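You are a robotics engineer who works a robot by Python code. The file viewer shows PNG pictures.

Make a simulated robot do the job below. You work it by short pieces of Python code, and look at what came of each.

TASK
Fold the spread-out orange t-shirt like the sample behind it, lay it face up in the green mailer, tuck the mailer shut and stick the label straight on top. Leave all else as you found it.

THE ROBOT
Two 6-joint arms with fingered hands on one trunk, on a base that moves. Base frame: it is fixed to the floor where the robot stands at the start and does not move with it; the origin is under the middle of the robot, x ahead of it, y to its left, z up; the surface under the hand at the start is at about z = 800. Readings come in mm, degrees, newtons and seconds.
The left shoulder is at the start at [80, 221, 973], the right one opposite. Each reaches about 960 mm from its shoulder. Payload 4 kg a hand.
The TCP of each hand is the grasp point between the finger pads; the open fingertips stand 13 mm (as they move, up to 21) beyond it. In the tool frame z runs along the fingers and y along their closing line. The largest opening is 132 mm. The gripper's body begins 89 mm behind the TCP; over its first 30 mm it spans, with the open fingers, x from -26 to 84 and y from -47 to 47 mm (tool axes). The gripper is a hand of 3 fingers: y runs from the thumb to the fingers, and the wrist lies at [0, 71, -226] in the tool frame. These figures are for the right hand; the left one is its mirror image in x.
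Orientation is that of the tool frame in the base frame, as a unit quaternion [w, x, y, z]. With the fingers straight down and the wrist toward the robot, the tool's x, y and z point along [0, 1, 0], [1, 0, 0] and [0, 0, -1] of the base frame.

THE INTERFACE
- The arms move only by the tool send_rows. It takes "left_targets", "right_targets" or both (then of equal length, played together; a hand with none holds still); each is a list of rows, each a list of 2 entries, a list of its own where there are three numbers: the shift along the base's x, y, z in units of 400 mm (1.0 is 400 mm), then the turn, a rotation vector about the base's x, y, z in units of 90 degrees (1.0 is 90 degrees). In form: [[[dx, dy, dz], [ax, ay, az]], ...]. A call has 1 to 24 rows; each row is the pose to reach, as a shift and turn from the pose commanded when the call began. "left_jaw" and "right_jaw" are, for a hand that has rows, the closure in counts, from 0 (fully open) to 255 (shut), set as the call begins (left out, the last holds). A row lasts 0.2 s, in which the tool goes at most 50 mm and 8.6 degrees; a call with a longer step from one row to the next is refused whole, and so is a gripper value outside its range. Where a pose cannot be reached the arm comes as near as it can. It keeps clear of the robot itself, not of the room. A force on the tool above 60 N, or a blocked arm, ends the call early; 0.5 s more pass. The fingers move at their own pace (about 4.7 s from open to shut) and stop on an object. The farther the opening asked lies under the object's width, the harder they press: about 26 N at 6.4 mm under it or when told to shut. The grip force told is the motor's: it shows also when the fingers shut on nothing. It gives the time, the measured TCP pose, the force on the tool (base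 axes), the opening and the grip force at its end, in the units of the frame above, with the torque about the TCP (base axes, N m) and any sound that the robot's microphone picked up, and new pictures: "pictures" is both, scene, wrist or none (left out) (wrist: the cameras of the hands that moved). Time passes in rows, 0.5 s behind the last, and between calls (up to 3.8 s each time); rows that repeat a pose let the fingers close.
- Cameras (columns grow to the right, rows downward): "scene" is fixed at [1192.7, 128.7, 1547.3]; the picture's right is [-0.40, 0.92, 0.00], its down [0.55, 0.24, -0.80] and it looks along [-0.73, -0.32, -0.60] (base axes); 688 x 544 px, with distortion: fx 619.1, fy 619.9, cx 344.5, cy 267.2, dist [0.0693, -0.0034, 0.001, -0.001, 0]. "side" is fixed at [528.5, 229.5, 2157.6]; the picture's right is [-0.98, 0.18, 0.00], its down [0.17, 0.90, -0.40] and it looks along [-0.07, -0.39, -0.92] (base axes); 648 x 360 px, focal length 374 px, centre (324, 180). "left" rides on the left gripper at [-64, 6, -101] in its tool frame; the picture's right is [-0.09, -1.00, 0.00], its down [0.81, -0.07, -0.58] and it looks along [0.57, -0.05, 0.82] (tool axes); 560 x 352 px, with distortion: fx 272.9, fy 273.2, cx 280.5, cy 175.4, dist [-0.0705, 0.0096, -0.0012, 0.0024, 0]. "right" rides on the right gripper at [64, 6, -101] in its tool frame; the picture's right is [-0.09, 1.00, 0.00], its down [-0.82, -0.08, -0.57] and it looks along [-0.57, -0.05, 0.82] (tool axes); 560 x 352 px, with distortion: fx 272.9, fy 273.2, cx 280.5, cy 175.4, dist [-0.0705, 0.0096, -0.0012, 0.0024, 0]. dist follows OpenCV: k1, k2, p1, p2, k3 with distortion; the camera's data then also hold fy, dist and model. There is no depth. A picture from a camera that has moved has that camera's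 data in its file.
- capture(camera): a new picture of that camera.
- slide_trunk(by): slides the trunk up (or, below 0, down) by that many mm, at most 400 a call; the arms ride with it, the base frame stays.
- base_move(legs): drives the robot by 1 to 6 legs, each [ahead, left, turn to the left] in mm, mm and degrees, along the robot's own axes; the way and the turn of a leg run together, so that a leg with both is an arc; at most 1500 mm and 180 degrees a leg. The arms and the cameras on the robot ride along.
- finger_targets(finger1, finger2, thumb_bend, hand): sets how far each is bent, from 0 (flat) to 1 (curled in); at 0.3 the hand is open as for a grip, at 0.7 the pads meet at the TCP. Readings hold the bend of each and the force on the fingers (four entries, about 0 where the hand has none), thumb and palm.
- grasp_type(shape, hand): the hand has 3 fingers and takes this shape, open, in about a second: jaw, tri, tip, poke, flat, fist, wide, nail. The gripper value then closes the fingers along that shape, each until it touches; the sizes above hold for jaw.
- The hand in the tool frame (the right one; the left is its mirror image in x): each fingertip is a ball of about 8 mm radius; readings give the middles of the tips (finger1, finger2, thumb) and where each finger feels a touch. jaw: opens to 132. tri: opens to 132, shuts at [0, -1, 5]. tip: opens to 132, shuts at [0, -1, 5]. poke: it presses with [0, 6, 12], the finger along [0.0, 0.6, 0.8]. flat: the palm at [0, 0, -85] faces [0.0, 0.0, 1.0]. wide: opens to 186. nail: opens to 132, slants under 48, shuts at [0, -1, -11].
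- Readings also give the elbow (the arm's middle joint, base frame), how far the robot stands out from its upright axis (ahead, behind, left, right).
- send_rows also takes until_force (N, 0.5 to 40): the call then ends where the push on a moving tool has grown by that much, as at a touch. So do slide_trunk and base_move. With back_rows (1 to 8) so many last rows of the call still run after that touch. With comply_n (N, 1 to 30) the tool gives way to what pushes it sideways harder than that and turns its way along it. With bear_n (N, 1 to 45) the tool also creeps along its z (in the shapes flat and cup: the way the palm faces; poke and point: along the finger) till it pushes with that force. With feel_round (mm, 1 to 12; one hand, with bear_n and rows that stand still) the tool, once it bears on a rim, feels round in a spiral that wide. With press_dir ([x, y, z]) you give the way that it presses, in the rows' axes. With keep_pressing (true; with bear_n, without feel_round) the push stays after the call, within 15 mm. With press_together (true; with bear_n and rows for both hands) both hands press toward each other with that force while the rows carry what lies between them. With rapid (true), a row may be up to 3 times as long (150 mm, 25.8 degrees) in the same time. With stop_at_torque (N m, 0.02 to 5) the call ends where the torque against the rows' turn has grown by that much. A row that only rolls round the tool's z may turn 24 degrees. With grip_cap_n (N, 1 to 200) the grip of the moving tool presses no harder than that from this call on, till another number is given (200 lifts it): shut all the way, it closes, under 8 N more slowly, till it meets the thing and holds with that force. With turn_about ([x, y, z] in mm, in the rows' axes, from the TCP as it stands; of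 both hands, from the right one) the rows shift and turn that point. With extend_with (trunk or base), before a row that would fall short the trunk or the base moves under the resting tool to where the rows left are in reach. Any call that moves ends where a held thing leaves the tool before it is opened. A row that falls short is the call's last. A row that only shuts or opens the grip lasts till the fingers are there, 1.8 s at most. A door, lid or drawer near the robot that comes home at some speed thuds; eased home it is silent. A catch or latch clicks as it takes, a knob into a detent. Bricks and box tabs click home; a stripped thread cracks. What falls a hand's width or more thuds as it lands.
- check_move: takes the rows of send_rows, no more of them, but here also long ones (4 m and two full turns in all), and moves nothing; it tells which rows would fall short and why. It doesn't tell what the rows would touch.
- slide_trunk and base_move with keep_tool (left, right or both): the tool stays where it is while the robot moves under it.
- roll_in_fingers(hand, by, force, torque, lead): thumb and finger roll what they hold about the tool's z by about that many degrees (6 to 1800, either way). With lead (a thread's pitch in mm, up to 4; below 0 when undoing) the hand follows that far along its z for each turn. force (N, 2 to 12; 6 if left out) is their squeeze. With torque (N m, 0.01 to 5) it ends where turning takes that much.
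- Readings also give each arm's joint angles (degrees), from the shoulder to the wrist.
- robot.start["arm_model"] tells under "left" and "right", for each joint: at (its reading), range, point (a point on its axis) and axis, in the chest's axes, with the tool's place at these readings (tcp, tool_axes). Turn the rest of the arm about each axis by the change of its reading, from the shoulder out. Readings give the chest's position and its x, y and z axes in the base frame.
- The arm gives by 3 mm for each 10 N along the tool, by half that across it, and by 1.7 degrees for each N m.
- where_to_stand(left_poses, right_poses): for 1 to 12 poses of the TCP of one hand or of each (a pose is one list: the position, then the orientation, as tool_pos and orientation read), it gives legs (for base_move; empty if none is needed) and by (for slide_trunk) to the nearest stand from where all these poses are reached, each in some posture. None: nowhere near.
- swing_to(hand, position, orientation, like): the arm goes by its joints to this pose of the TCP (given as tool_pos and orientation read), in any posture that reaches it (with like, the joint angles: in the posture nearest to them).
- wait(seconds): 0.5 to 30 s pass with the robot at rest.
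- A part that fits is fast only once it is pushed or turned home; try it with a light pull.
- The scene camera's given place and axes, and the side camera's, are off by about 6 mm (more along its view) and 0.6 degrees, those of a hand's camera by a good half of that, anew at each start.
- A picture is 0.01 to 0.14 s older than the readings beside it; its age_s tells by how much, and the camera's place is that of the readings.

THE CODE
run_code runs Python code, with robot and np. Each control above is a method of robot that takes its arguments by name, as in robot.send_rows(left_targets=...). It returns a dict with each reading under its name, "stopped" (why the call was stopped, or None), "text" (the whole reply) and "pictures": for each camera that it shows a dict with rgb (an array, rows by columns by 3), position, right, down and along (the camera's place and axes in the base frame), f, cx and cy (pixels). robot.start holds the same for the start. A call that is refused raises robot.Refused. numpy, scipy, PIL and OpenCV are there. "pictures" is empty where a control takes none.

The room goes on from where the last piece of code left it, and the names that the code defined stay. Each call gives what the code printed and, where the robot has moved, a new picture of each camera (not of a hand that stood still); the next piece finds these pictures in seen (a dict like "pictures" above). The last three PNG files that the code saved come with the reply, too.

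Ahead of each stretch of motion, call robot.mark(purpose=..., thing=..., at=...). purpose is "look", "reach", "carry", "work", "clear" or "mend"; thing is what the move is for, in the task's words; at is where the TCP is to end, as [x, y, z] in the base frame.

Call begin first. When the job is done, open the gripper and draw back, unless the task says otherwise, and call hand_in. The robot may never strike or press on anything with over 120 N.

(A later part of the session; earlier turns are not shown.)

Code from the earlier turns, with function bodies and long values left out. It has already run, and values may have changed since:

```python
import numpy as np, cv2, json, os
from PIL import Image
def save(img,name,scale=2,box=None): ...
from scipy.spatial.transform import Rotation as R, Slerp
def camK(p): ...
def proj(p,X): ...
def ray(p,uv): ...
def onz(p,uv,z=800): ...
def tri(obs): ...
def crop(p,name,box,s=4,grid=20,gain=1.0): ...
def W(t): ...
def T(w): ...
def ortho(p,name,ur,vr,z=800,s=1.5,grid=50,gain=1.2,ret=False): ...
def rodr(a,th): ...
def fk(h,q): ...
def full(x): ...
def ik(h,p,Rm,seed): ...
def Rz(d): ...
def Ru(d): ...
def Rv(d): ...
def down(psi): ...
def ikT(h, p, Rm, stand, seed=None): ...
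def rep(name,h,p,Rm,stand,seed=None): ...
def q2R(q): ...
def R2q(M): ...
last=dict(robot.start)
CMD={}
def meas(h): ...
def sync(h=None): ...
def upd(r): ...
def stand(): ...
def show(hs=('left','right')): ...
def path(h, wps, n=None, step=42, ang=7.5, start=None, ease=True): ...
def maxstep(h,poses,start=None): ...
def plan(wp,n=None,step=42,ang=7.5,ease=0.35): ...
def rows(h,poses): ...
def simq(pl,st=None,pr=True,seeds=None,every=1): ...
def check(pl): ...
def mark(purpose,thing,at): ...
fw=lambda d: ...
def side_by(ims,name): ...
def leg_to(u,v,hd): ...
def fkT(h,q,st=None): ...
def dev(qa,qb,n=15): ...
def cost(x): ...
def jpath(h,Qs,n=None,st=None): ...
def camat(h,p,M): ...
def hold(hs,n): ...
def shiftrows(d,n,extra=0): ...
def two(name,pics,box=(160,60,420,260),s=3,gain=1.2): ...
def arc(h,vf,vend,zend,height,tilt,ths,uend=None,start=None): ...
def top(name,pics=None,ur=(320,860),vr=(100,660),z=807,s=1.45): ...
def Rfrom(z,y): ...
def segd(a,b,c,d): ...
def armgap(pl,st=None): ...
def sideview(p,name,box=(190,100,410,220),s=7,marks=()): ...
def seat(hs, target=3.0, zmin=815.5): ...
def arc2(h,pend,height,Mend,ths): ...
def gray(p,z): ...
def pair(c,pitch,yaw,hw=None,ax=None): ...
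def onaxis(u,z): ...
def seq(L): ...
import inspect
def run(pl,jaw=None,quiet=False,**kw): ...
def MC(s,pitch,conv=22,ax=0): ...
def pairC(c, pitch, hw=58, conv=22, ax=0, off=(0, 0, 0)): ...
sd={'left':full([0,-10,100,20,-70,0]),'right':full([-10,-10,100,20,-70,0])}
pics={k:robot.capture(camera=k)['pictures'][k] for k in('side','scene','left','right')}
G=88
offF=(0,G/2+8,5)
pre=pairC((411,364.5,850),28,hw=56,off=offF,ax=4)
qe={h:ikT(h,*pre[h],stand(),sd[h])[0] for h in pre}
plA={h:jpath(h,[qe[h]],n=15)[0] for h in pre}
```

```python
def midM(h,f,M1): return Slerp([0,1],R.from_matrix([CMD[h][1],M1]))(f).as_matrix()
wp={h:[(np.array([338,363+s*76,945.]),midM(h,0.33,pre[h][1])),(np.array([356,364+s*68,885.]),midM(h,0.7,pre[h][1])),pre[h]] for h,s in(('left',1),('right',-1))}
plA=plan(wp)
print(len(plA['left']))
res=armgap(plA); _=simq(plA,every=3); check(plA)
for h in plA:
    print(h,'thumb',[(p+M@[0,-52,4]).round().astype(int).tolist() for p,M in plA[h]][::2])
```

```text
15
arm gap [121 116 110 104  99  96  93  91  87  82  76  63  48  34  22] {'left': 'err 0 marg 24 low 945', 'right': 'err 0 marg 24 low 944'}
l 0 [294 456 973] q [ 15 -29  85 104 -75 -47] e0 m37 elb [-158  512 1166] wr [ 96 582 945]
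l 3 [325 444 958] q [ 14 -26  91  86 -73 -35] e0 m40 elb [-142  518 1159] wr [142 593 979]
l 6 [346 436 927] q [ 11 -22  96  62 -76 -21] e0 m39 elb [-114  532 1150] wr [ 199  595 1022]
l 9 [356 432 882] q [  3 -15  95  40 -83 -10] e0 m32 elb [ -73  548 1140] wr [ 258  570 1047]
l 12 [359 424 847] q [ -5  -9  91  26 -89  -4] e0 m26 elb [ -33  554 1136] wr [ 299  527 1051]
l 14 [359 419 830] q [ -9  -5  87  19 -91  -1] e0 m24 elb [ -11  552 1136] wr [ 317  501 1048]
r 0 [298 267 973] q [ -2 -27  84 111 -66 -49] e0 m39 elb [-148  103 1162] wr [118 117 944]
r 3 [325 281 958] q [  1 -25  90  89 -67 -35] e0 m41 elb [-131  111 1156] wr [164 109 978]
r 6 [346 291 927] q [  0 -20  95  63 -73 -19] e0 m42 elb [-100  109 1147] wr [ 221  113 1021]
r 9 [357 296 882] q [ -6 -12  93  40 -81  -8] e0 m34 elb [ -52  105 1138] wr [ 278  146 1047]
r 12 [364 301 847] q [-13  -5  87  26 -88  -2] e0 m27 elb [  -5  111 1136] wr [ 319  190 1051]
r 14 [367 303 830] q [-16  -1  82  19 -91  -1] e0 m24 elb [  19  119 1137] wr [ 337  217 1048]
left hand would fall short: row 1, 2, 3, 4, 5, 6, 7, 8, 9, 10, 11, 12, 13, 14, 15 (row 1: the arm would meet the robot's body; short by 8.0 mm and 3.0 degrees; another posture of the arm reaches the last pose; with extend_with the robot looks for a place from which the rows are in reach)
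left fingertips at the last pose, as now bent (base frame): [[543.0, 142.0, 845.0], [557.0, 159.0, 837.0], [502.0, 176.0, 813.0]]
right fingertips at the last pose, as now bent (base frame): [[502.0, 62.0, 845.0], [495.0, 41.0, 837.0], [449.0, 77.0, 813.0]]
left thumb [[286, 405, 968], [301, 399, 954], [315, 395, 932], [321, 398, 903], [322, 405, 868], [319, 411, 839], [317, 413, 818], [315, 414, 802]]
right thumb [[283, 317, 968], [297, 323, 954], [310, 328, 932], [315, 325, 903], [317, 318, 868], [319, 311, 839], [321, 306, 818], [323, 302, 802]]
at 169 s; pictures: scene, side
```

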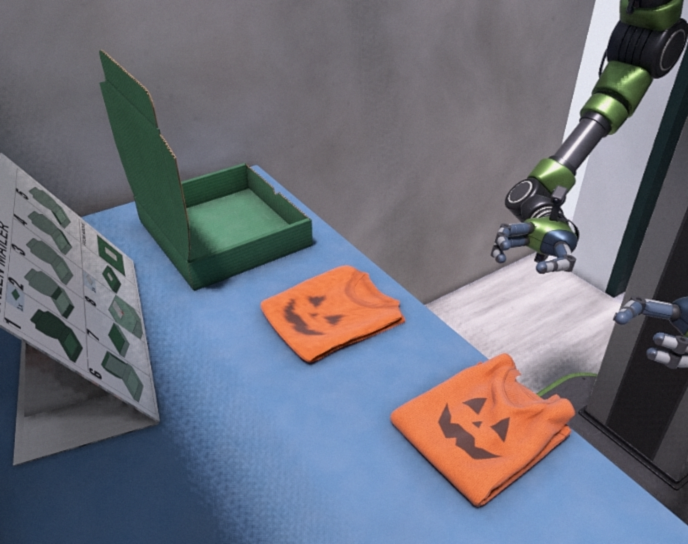

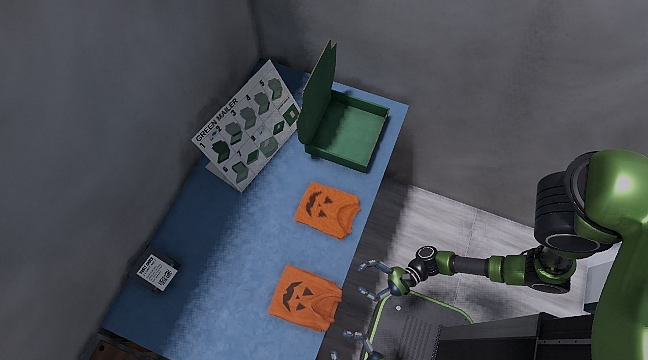

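```python
def ok(pl):
    n=len(next(iter(pl.values()))); idx=np.unique(np.linspace(0,n-1,min(n,24)).round().astype(int))
    t=robot.check_move(**{h+'_targets':rows(h,[v[i] for i in idx]) for h,v in pl.items()})['text']
    good='every row is in reach' in t
    if not good: print([l for l in t.split('\n') if 'short' in l])
    return good
wp={'left':[(np.array([312,434,968.]),midM('left',0.1,pre['left'][1])),(np.array([345,416,942.]),midM('left',0.35,pre['left'][1])),(np.array([358,420,885.]),midM('left',0.7,pre['left'][1])),pre['left']],
    'right':[(np.array([312,268,968.]),midM('right',0.1,pre['right'][1])),(np.array([340,278,942.]),midM('right',0.35,pre['right'][1])),(np.array([357,292,885.]),midM('right',0.7,pre['right'][1])),pre['right']]}
plA=plan(wp)
res=armgap(plA); print([x[0][0].round() for x in res['left']])
print(ok(plA))
```

```text
arm gap [113 102  96  90  86  83  82  81  78  74  70  59  45  33  22] {'left': 'err 0 marg 24 low 944', 'right': 'err 0 marg 24 low 944'}
[np.float64(9.0), np.float64(7.0), np.float64(6.0), np.float64(6.0), np.float64(6.0), np.float64(6.0), np.float64(6.0), np.float64(5.0), np.float64(3.0), np.float64(1.0), np.float64(-2.0), np.float64(-4.0), np.float64(-6.0), np.float64(-8.0), np.float64(-9.0)]
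True
at 169 s; pictures: scene, side
```

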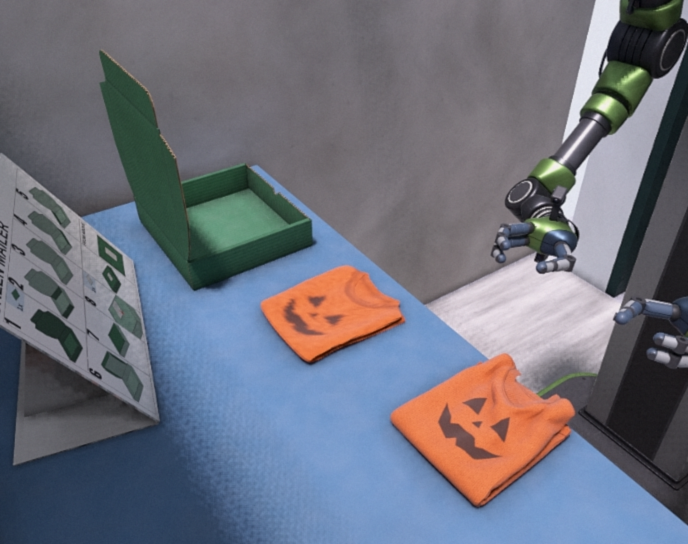

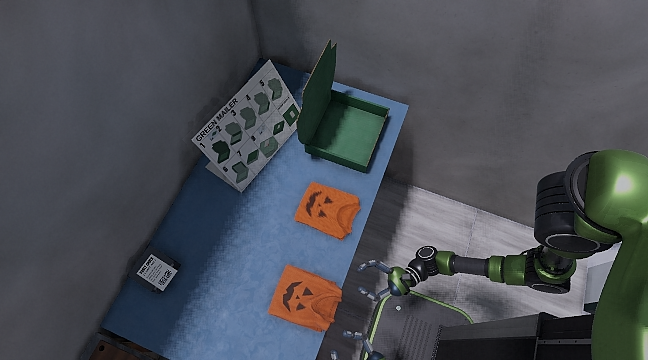

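```python
pre=pairC((407,364.5,850),28,hw=56,off=offF,ax=4)
for h in wp: wp[h][-1]=pre[h]
plA=plan(wp)
assert ok(plA)
mark('reach','folded t-shirt',(pre['left'][0]+pre['right'][0])/2)
r=run(plA,jaw={'left':86,'right':86})
def tips(h):
    p,M=meas(h); return np.array([p+M@np.array(t) for t in last[h+'_fingertips']])
for h in('left','right'): print(h,tips(h).round(1).tolist())
pics={k:robot.capture(camera=k)['pictures'][k] for k in('side','scene','left','right')}
crop(pics['scene'],'b.png',(340,260,660,524),4,0)
side_by([Image.fromarray(pics[k]['rgb']).resize((840,528),Image.BICUBIC) for k in('left','right')],'c.png')
```

```text
left p [354.6 418.6 830.3] y [0.88 0.06 0.47] z [ 0.46 -0.35 -0.82] F [ 0.5 -0.6 -0.3] gap 87.0 gf 0.1 q [-10  -6  88  20 -91  -1]
right p [363.  303.9 830.8] y [0.88 0.06 0.47] z [ 0.41  0.41 -0.82] F [-0.7  1.  -1.2] gap 87.0 gf 0.2 q [-17  -2  83  20 -91  -1]
stopped: None | clock 173.3 | stand [-89.5 330.5   0.6 539.5]
left [[401.7, 408.8, 854.3], [403.9, 432.1, 846.3], [309.8, 413.1, 803.0]]
right [[407.9, 320.6, 855.6], [414.5, 299.0, 846.6], [319.0, 302.9, 803.0]]
at 173 s; pictures: scene, right, left, side, b.png, c.png
```

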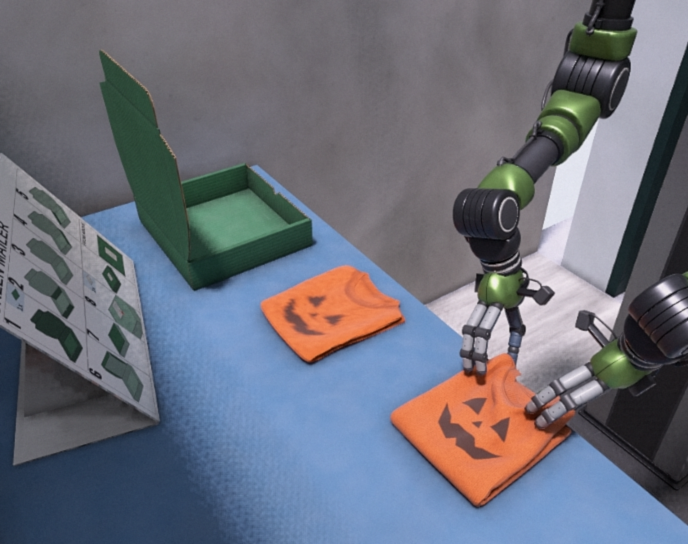

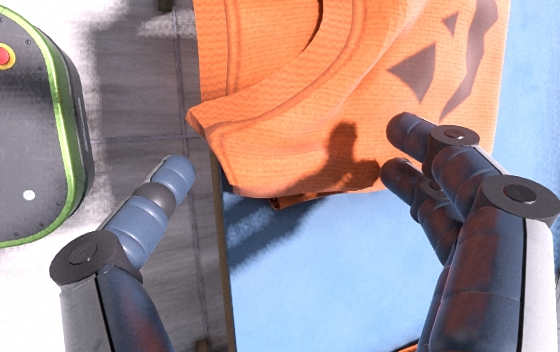

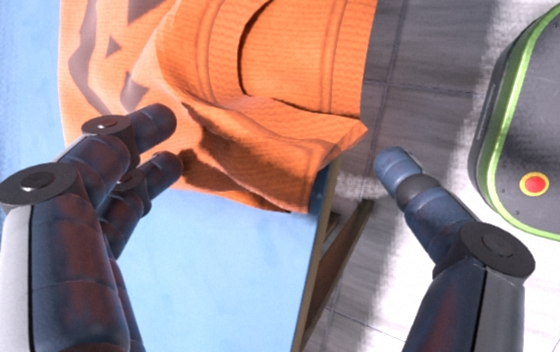

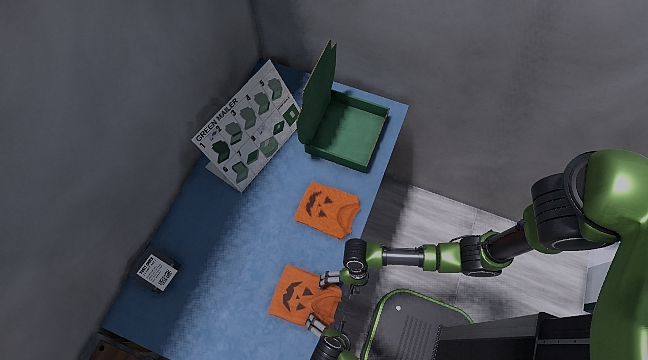

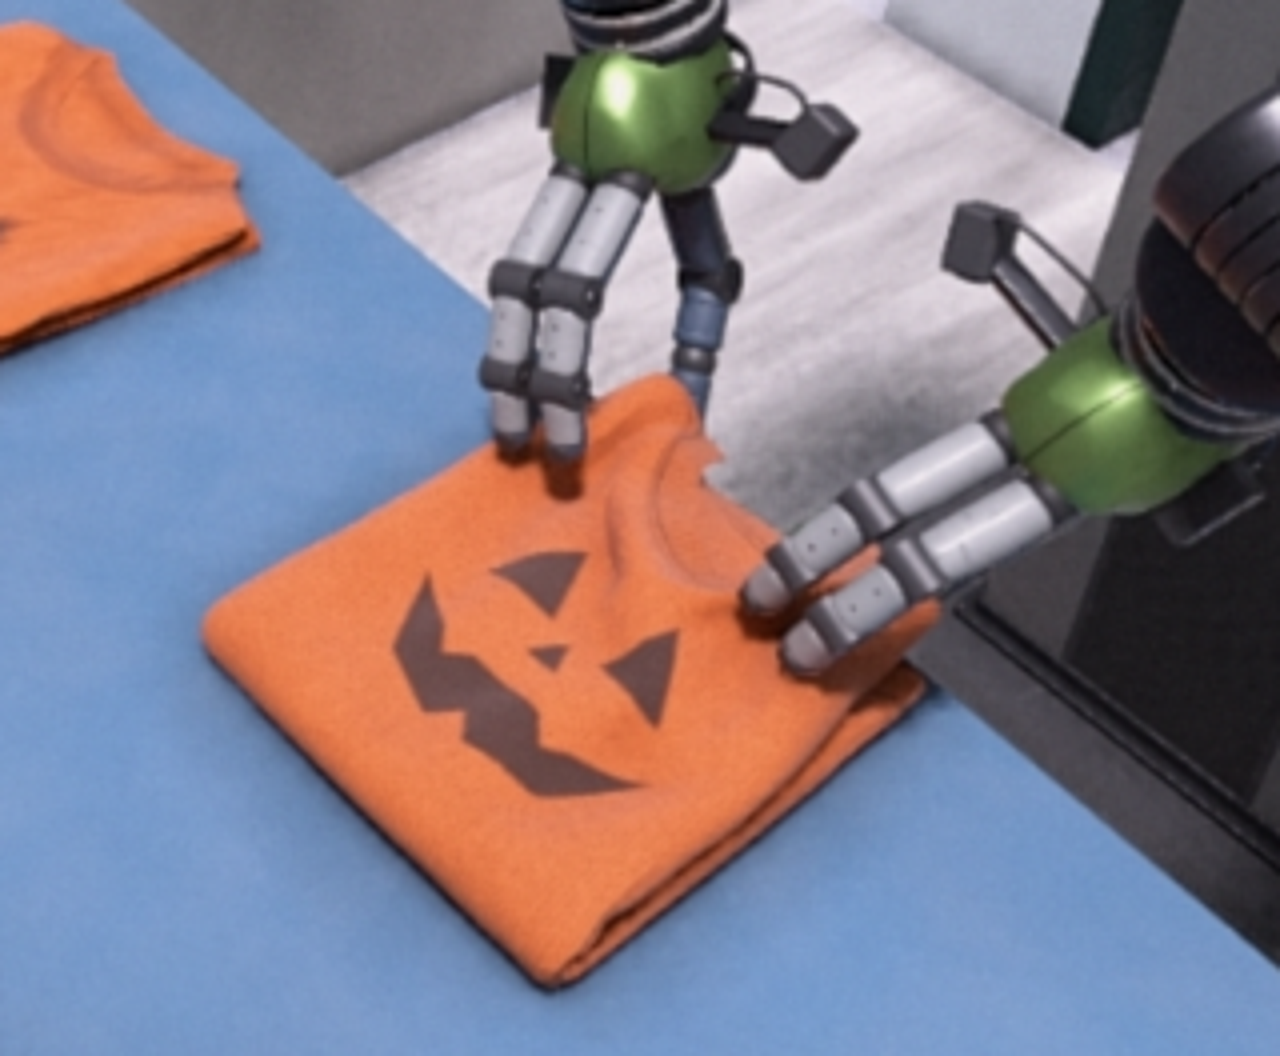

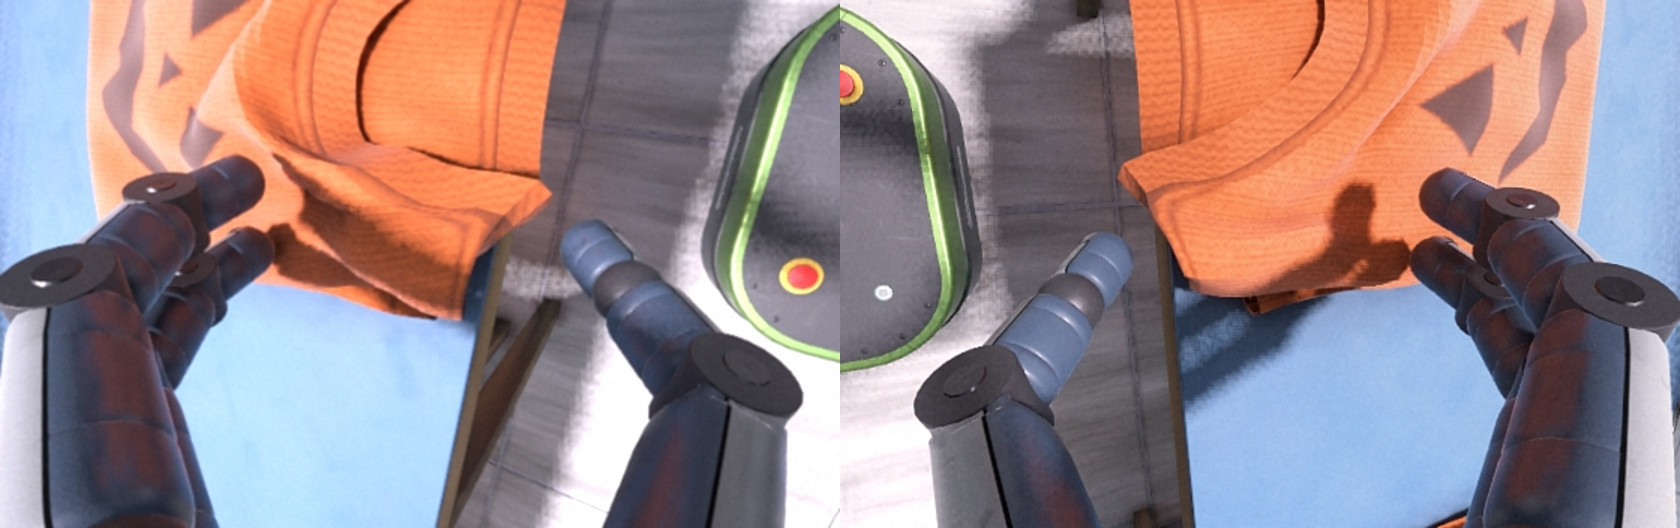

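```python
sync()
mark('reach','folded t-shirt',(CMD['left'][0]+CMD['right'][0])/2-[0,0,24])
r=run(shiftrows({'left':(2,-1,-24),'right':(0,1,-24)},5),until_force=3)
for h in('left','right'): print(h,tips(h).round(1).tolist(),last[h+'_finger forces'])
pics={k:robot.capture(camera=k)['pictures'][k] for k in('scene','left','right')}
crop(pics['scene'],'b.png',(340,260,660,524),4,0)
side_by([Image.fromarray(pics[k]['rgb']).resize((840,528),Image.BICUBIC) for k in('left','right')],'c.png')
```

```text
left p [356.6 417.5 806.5] y [0.88 0.06 0.47] z [ 0.46 -0.34 -0.82] F [-0.1 -1.  -0.2] gap 87.0 gf 0.1 q [-10  -5  82  20 -87  -2]
right p [362.8 304.9 807.8] y [0.88 0.06 0.47] z [ 0.41  0.41 -0.82] F [-0.7  1.2 -0.7] gap 87.0 gf 0.1 q [-17  -1  78  20 -87  -2]
stopped: None | clock 174.8 | stand [-89.5 330.5   0.6 539.5]
left [[403.8, 407.9, 830.6], [405.9, 431.2, 822.6], [311.9, 411.9, 779.1]] [0.0, 0.0, 0.1, 0.0, 0.0, 0.0]
right [[407.6, 321.6, 832.5], [414.2, 300.0, 823.5], [318.7, 303.9, 780.1]] [0.0, 0.0, 0.1, 0.1, 0.0, 0.0]
at 175 s; pictures: scene, right, left, side, b.png, c.png
```

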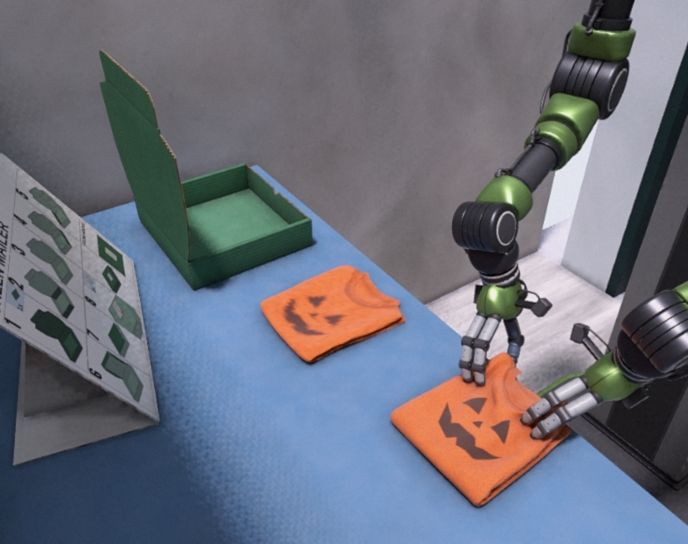

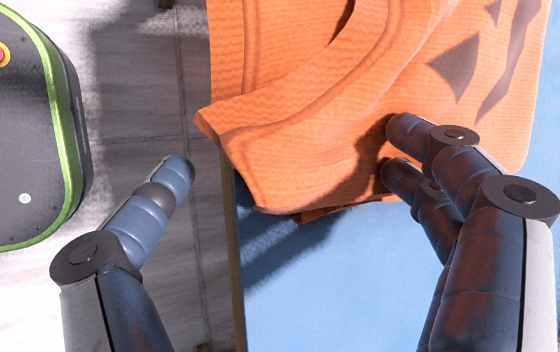

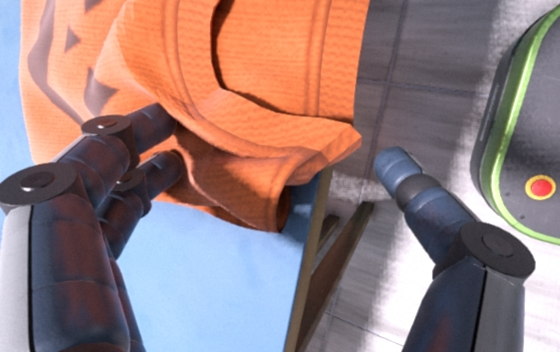

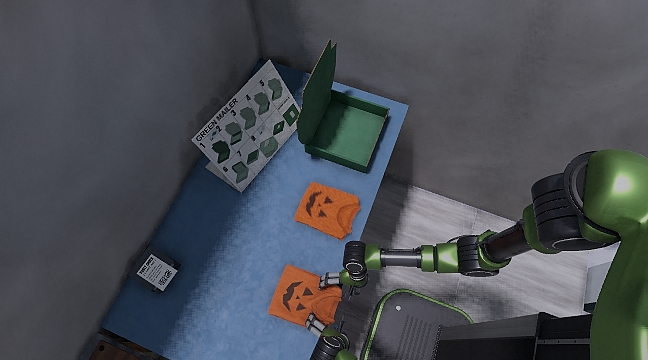

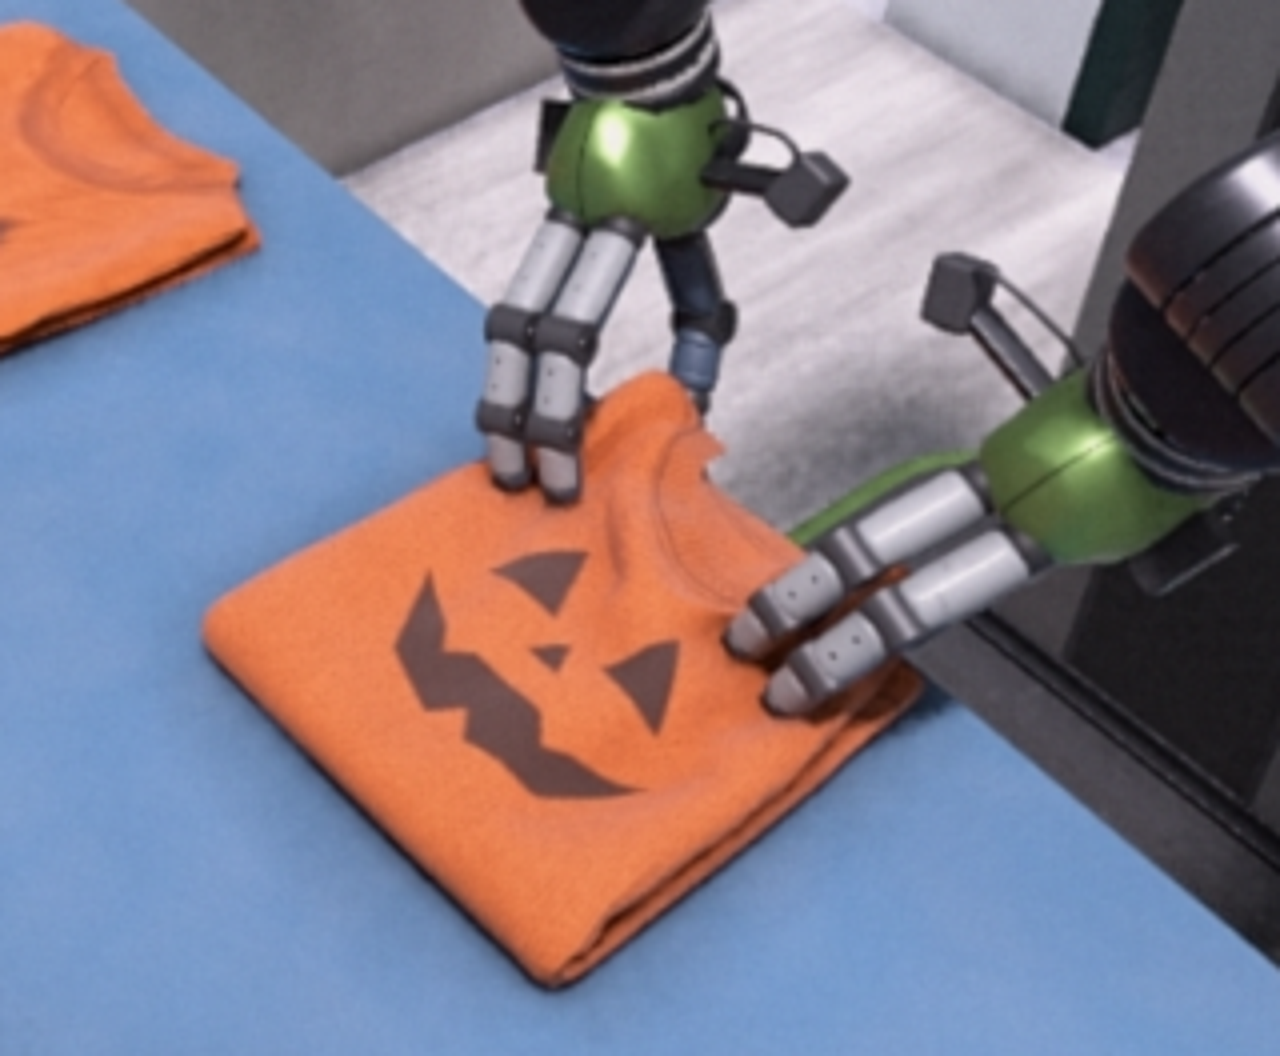

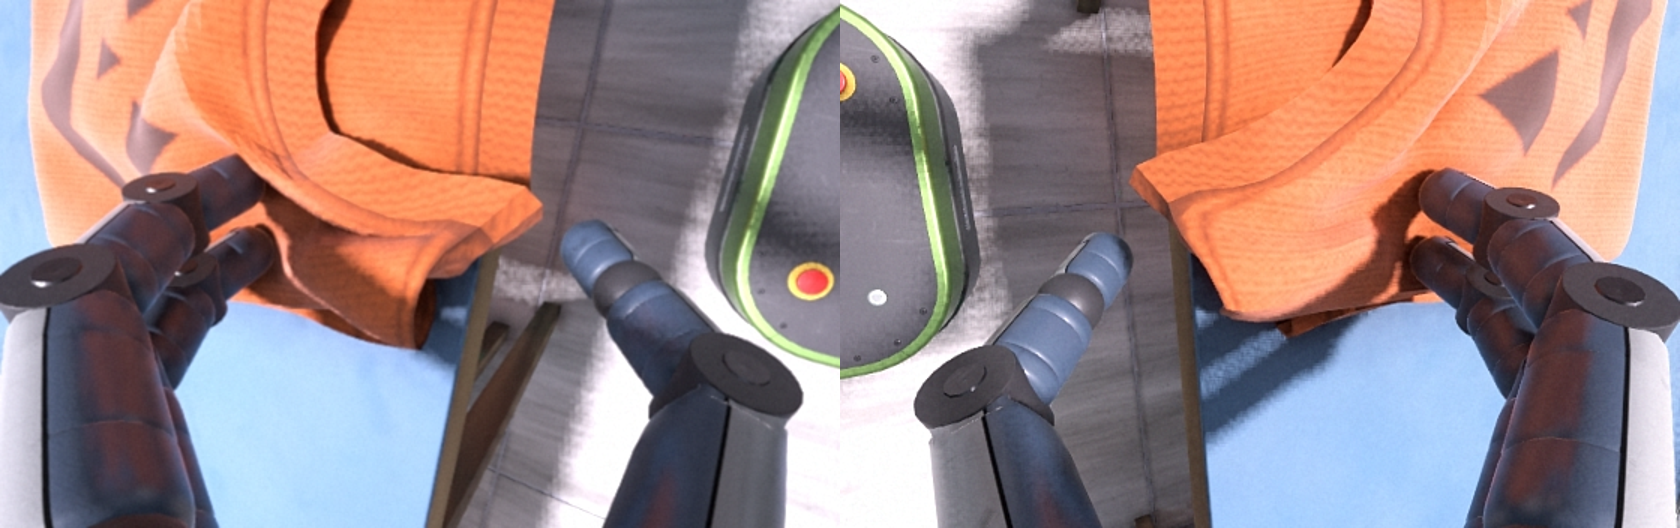

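```python
r=run(shiftrows({'left':(0,0,-5),'right':(0,0,-6)},3),until_force=3)
for h in('left','right'): print(h,tips(h).round(1).tolist(),last[h+'_finger forces'])
```

```text
left p [356.7 417.4 801.8] y [0.88 0.06 0.47] z [ 0.46 -0.34 -0.82] F [ 0.1 -0.3  0.6] gap 87.3 gf 0.1 q [-10  -4  81  20 -86  -2]
right p [363.3 304.7 801.4] y [0.88 0.06 0.47] z [ 0.41  0.41 -0.82] F [-1.   1.   0.5] gap 87.0 gf 0.1 q [-17   0  76  20 -86  -2]
stopped: None | clock 176.3 | stand [-89.8 330.5   0.6 539.5]
left [[403.8, 407.8, 825.9], [405.9, 431.1, 817.9], [312.0, 411.9, 774.4]] [0.0, 0.0, 0.0, 0.0, 0.0, 0.0]
right [[408.2, 321.5, 826.2], [413.5, 298.8, 817.7], [319.3, 303.8, 773.6]] [0.1, 0.1, 0.1, 0.0, 0.1, 0.1]
at 176 s; pictures: scene, right, left, side
```

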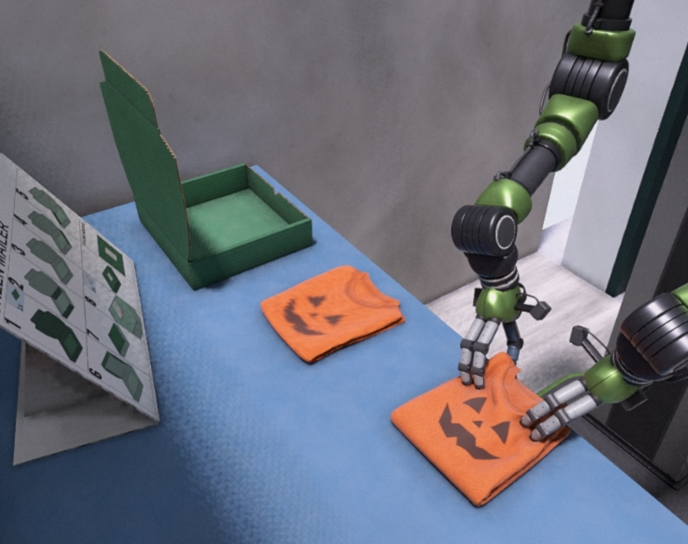

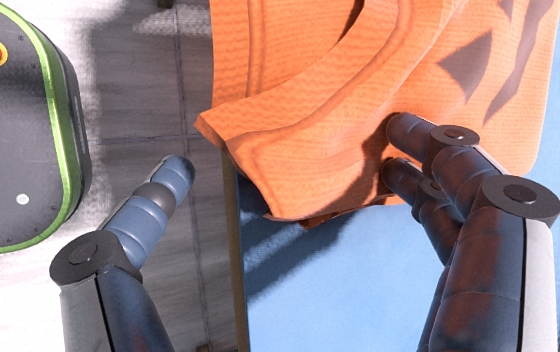

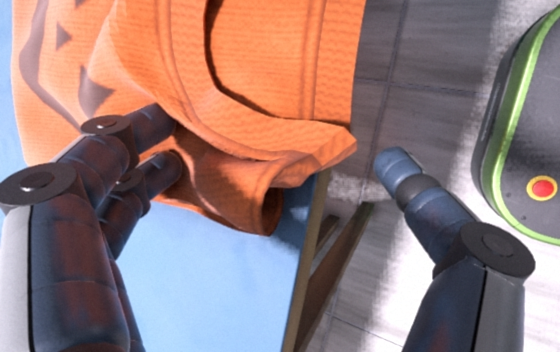

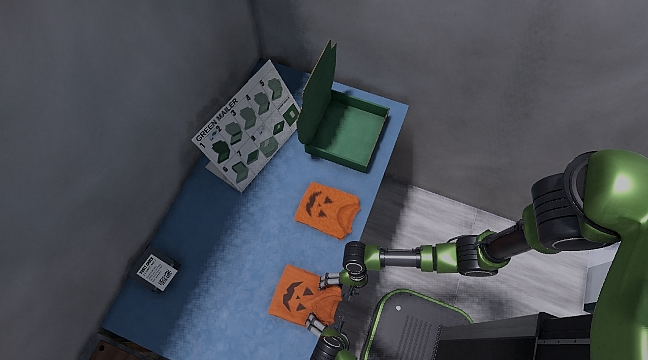

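```python
tgt=pairC((343.5,362,821.3),28,hw=56,off=offF,ax=0.5)
tgt['left'][0][2]=CMD['left'][0][2]-0.9; tgt['right'][0][2]=CMD['right'][0][2]-0.5
print({h:(tgt[h][0]-CMD[h][0]).round(1) for h in tgt})
wpD={h:[(CMD[h][0]+[-2,0,tgt[h][0][2]-CMD[h][0][2]],CMD[h][1]),tgt[h]] for h in tgt}
plD=plan(wpD,n=8); assert ok(plD)
mark('work','folded t-shirt: slide it to the table edge',(tgt['left'][0]+tgt['right'][0])/2)
r=run(plD)
for h in('left','right'): print(h,tips(h).round(1).tolist(),last[h+'_finger forces'])
pics={k:robot.capture(camera=k)['pictures'][k] for k in('side','scene','left','right')}
top('a.png',pics,ur=(230,630),vr=(170,570),z=818,s=1.9)
crop(pics['scene'],'b.png',(360,260,680,524),4,0)
side_by([Image.fromarray(pics[k]['rgb']).resize((840,528),Image.BICUBIC) for k in('left','right')],'c.png')
```

```text
{'left': array([-61.6,   1.9,  -0.9]), 'right': array([-67.1,  -1.1,  -0.5])}
left p [295.  419.3 801. ] y [0.88 0.01 0.47] z [ 0.44 -0.37 -0.82] F [ 0.4 -0.6  0.8] gap 87.3 gf 0.0 q [-11 -13  88  19 -86  -5]
right p [295.8 303.3 801.2] y [0.88 0.01 0.47] z [ 0.43  0.38 -0.82] F [-0.2  1.4  0.4] gap 86.7 gf 0.1 q [-21 -11  87  20 -83   5]
stopped: None | clock 178.6 | stand [-90.5 330.5   0.6 539.5]
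left [[341.4, 406.8, 825.2], [345.0, 429.9, 817.2], [250.1, 416.6, 773.5]] [0.0, 0.1, 0.1, 0.1, 0.0, 0.0]
right [[341.5, 317.8, 825.9], [345.2, 294.7, 816.5], [251.8, 304.6, 773.4]] [0.0, 0.0, 0.1, 0.1, 0.0, 0.1]
at 179 s; pictures: scene, right, left, side, a.png, b.png, c.png
```

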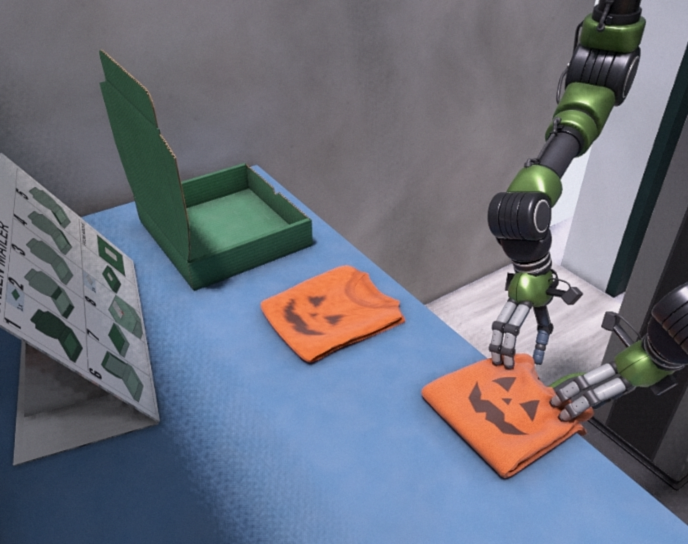

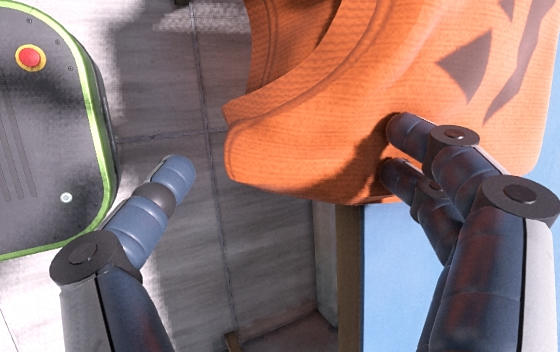

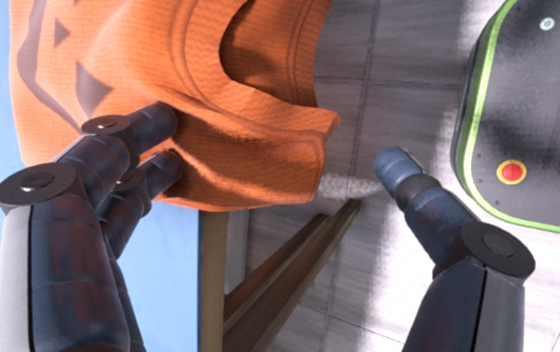

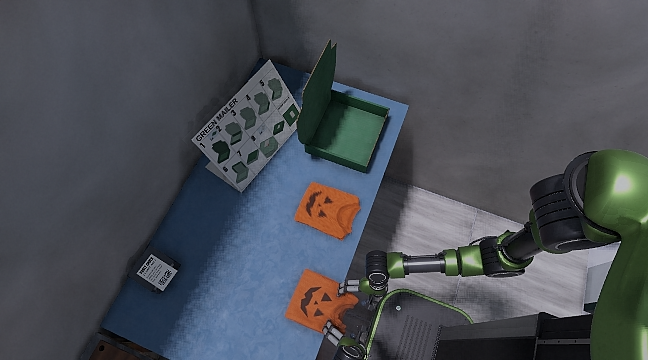

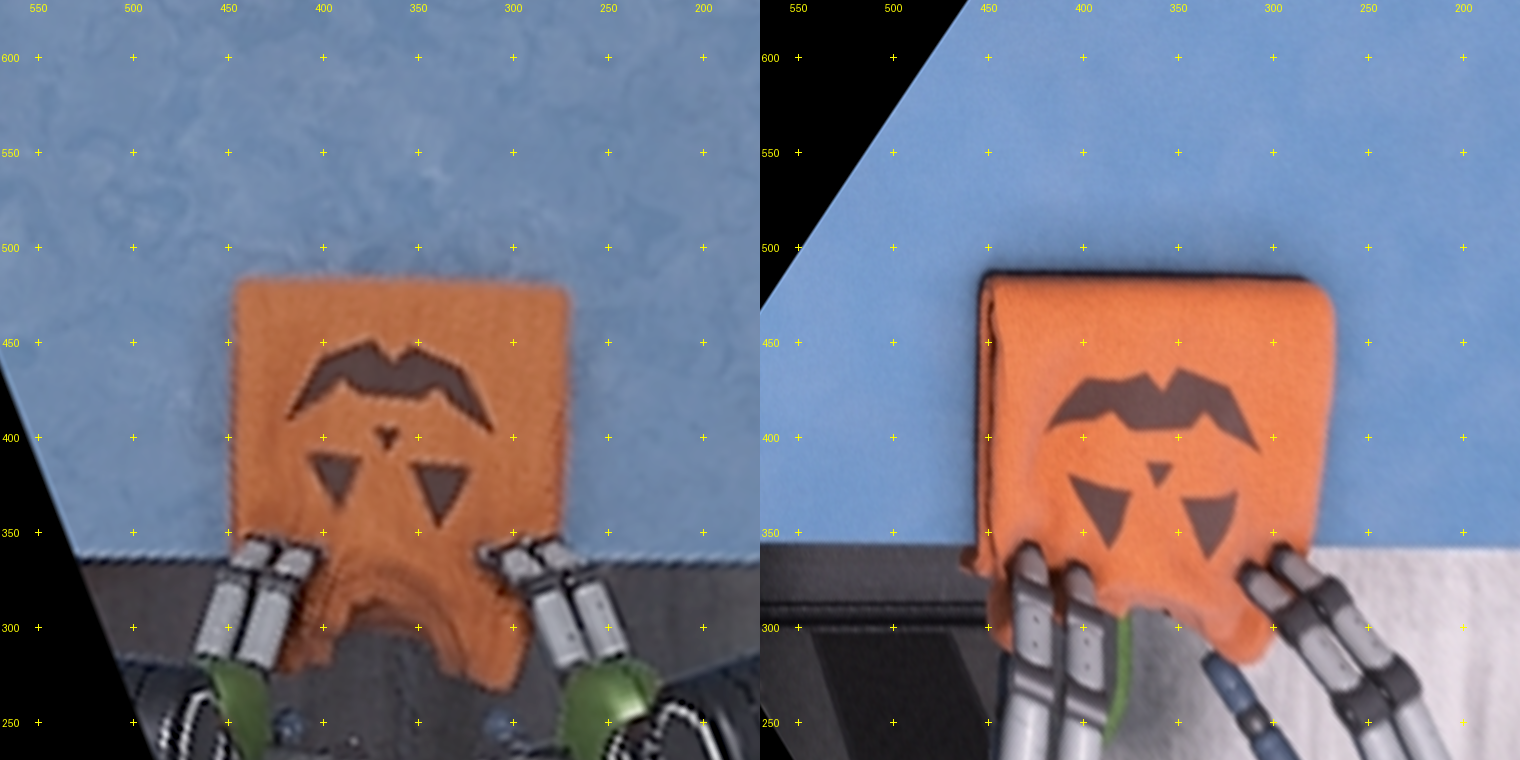

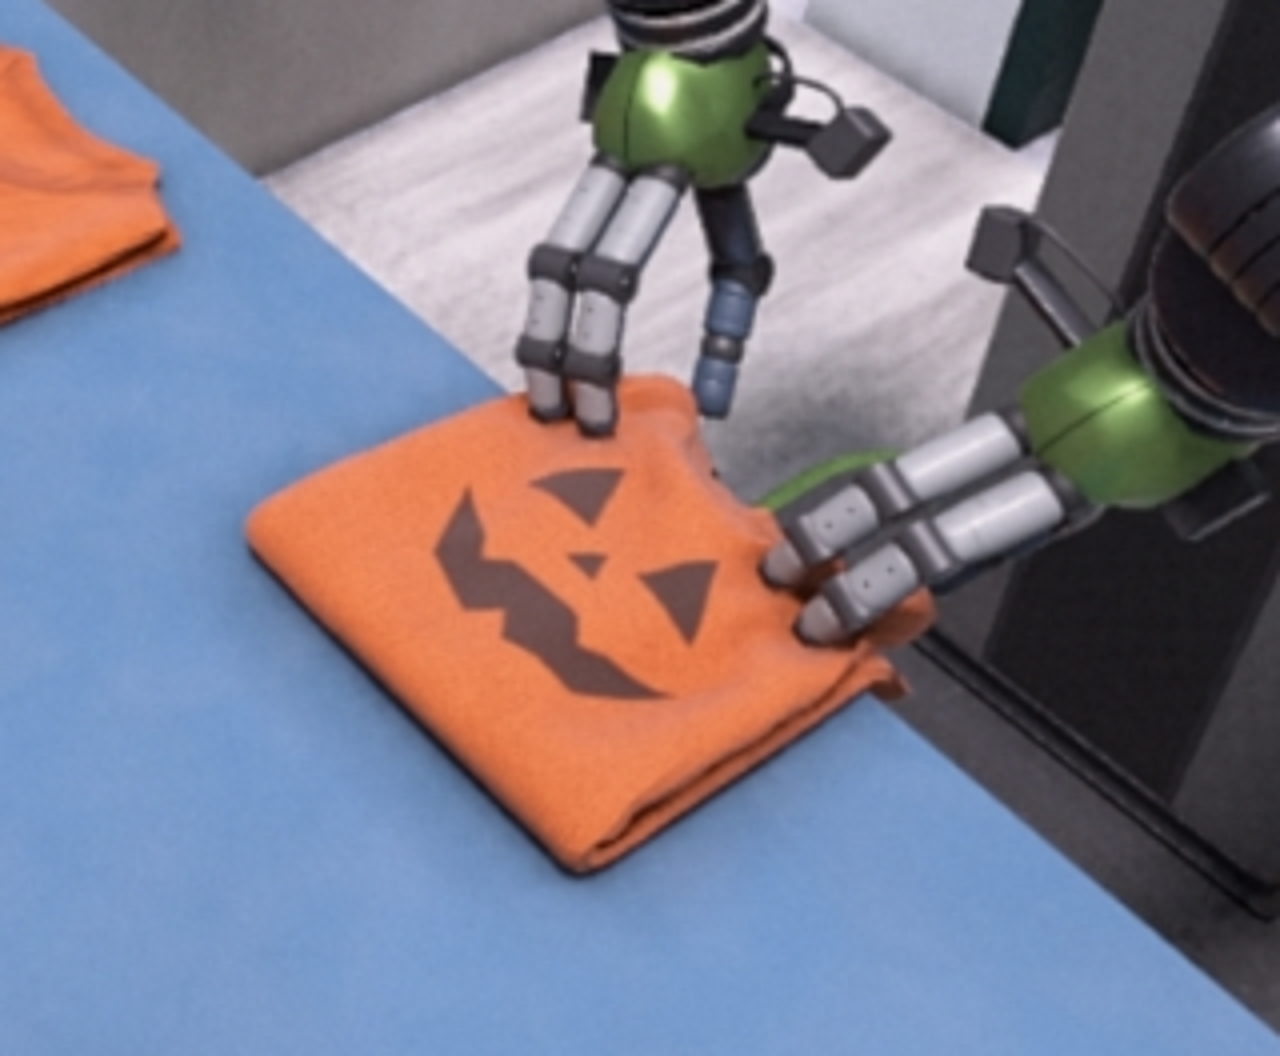

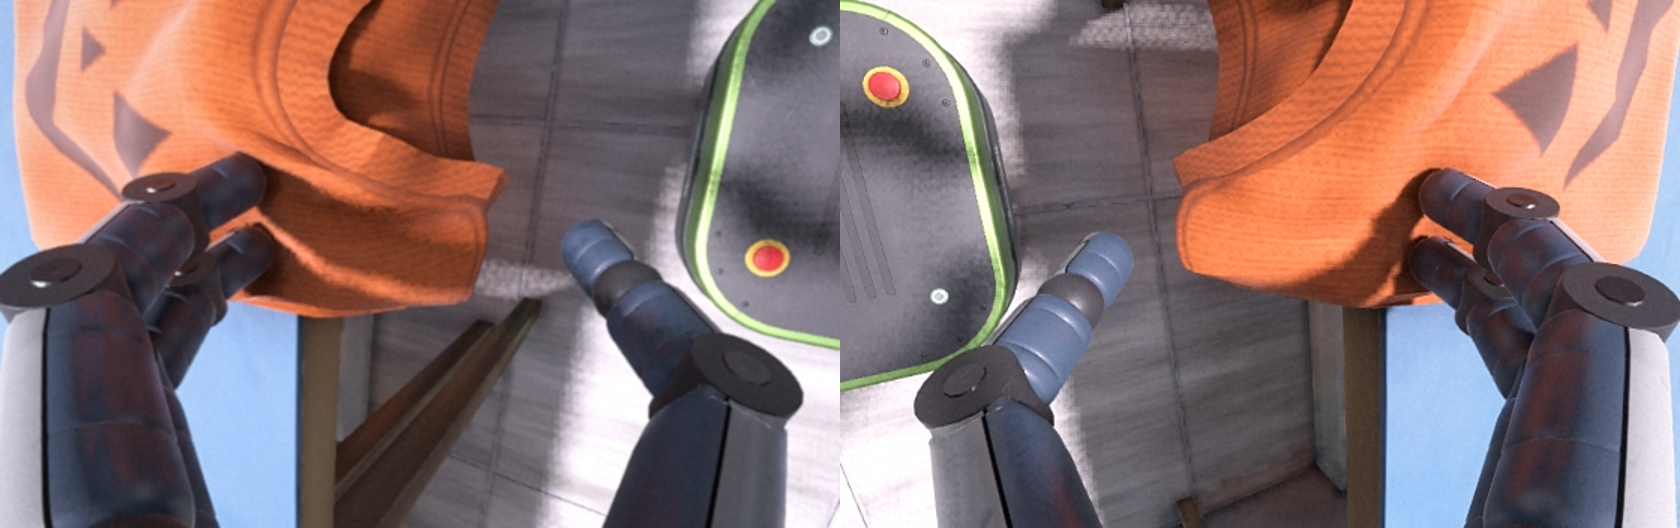

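```python
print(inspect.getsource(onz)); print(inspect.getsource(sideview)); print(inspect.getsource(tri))
def ray(p,uv):
    a=T(onz(p,uv,800)); c=T(np.array(p['position'],float)); d=a-c; return c,d/np.linalg.norm(d)
def onv(p,uv,v): c,d=ray(p,uv); return c+d*(v-c[1])/d[1]
def onu(p,uv,u): c,d=ray(p,uv); return c+d*(u-c[0])/d[0]
crop(pics['scene'],'b.png',(545,390,615,450),14,10)
for uv in[(587,432.5),(583,435),(579,430)]:
    print(uv,[onv(pics['scene'],uv,v).round(0).tolist() for v in(444,448,452)])
print(tri([(pics['left'],(316,196)),(pics['side'],proj(pics['side'],W(np.array([275,440,816.]))))]))
```

```text
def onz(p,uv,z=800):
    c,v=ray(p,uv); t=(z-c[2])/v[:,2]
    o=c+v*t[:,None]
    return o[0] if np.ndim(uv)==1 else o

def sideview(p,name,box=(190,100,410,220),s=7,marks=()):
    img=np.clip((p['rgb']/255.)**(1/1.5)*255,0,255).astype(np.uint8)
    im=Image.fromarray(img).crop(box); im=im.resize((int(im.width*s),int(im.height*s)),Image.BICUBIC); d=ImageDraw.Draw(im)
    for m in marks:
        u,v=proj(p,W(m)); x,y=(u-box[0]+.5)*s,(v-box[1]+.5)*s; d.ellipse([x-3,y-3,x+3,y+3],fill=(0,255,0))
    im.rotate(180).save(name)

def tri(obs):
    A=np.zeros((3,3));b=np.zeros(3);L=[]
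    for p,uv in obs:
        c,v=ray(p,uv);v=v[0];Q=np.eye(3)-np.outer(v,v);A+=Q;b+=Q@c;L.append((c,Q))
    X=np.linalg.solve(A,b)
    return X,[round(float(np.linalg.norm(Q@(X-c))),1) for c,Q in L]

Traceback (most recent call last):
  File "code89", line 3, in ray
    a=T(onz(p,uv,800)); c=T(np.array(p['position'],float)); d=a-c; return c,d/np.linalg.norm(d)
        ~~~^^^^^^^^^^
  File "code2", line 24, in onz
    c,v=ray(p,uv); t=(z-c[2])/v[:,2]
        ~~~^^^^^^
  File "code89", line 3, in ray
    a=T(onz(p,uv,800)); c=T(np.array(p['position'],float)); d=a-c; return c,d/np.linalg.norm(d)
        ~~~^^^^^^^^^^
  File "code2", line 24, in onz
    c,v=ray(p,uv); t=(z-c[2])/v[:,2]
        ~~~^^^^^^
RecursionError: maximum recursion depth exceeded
at 179 s; pictures: b.png
```

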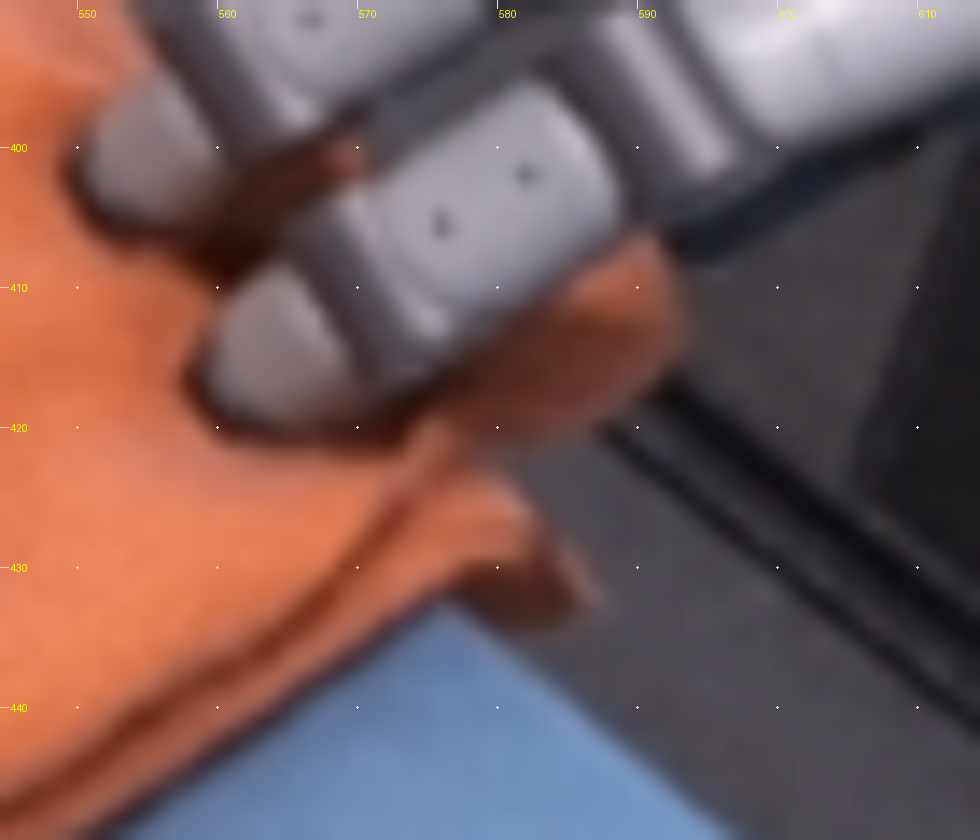

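```python
def ray(p,uv):
    K,d,M,c=camK(p); x=cv2.undistortPointsIter(np.asarray(uv,float).reshape(-1,1,2),K,np.asarray(d,float),None,None,(cv2.TERM_CRITERIA_COUNT,50,0)).reshape(-1,2) if hasattr(cv2,'undistortPointsIter') else cv2.undistortPoints(np.asarray(uv,float).reshape(-1,1,2),K,np.asarray(d,float)).reshape(-1,2)
    v=np.c_[x,np.ones(len(x))]@np.linalg.inv(M).T
    return np.asarray(c,float),v/np.linalg.norm(v,axis=1)[:,None]
def rayT(p,uv): c,v=ray(p,uv); return T(c),T(v[0])
def onv(p,uv,v): c,d=rayT(p,uv); return c+d*(v-c[1])/d[1]
def onu(p,uv,u): c,d=rayT(p,uv); return c+d*(u-c[0])/d[0]
for k in pics: print(k,proj(pics[k],onz(pics[k],(100,80),700)).round(2))
for uv in[(587,432),(584,434.5),(578,430),(580,424),(576,432.5),(594,413)]:
    print(uv,[onv(pics['scene'],uv,v).round(0).tolist() for v in(440,448,454)])
```

```text
side [100.  80.]
scene [100.  80.]
left [100.  80.]
right [100.  80.]
(587, 432) [[276.0, 440.0, 753.0], [294.0, 448.0, 774.0], [307.0, 454.0, 790.0]]
(584, 434.5) [[283.0, 440.0, 752.0], [300.0, 448.0, 773.0], [313.0, 454.0, 789.0]]
(578, 430) [[306.0, 440.0, 779.0], [323.0, 448.0, 799.0], [335.0, 454.0, 814.0]]
(580, 424) [[306.0, 440.0, 793.0], [323.0, 448.0, 813.0], [335.0, 454.0, 828.0]]
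(576, 432.5) [[309.0, 440.0, 775.0], [326.0, 448.0, 796.0], [339.0, 454.0, 811.0]]
(594, 413) [[275.0, 440.0, 797.0], [293.0, 448.0, 817.0], [306.0, 454.0, 832.0]]
at 179 s; pictures: none, as the robot has not moved
```

```python
sync()
cv=361.3
L1=[pairC((343.5+1.5*f,cv,821.6+1.6*f),28+42*f,hw=56,off=(0,52-11*min(1,f*1.25),5),ax=0) for f in (0.08,0.23,0.41,0.59,0.77,0.92,1.0)]
pl1=seq(L1)
print([round(maxstep(h,pl1[h]),2) for h in pl1]); res=armgap(pl1); print([res[h][-1][0].round() for h in res])
assert ok(pl1)
mark('reach','folded t-shirt',(323,cv,813))
r=run(pl1,jaw={'left':128,'right':128})
for h in('left','right'): print(h,tips(h).round(1).tolist(),last[h+'_finger forces'])
pics={k:robot.capture(camera=k)['pictures'][k] for k in('scene','left','right')}
side_by([Image.fromarray(pics[k]['rgb']).resize((840,528),Image.BICUBIC) for k in('left','right')],'c.png')
```

```text
[np.float64(0.89), np.float64(0.89)]
arm gap [22 22 22 22 22 22 22] {'left': 'err 0 marg 32 low 924', 'right': 'err 0 marg 36 low 924'}
[array([-17., -19.,   0.,  75.,  20., -27., -18.]), array([-33., -17.,   0.,  73.,  -1., -25.,  16.])]
left p [325.2 419.6 786.7] y [ 0.33 -0.    0.94] z [ 0.87 -0.38 -0.31] F [ 0.1 -1.8  2.1] gap 48.6 gf 0.7 q [-17 -19  74  21 -25 -20]
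right p [326.8 303.  786. ] y [0.35 0.   0.94] z [ 0.87  0.38 -0.32] F [-1.8  2.9 -1.9] gap 65.7 gf 0.1 q [-33 -16  73  -1 -24  15]
stopped: None | clock 182.6 | stand [-91.  330.4   0.6 539.5]
left [[336.1, 406.7, 818.0], [345.4, 428.1, 815.4], [318.6, 419.2, 755.6]] [0.1, 0.0, 0.0, 0.0, 0.1, 0.0]
right [[340.9, 316.3, 824.5], [349.7, 293.3, 821.3], [315.7, 304.7, 744.8]] [0.0, 0.0, 0.0, 0.0, 0.0, 0.0]
at 183 s; pictures: scene, right, left, side, c.png
```

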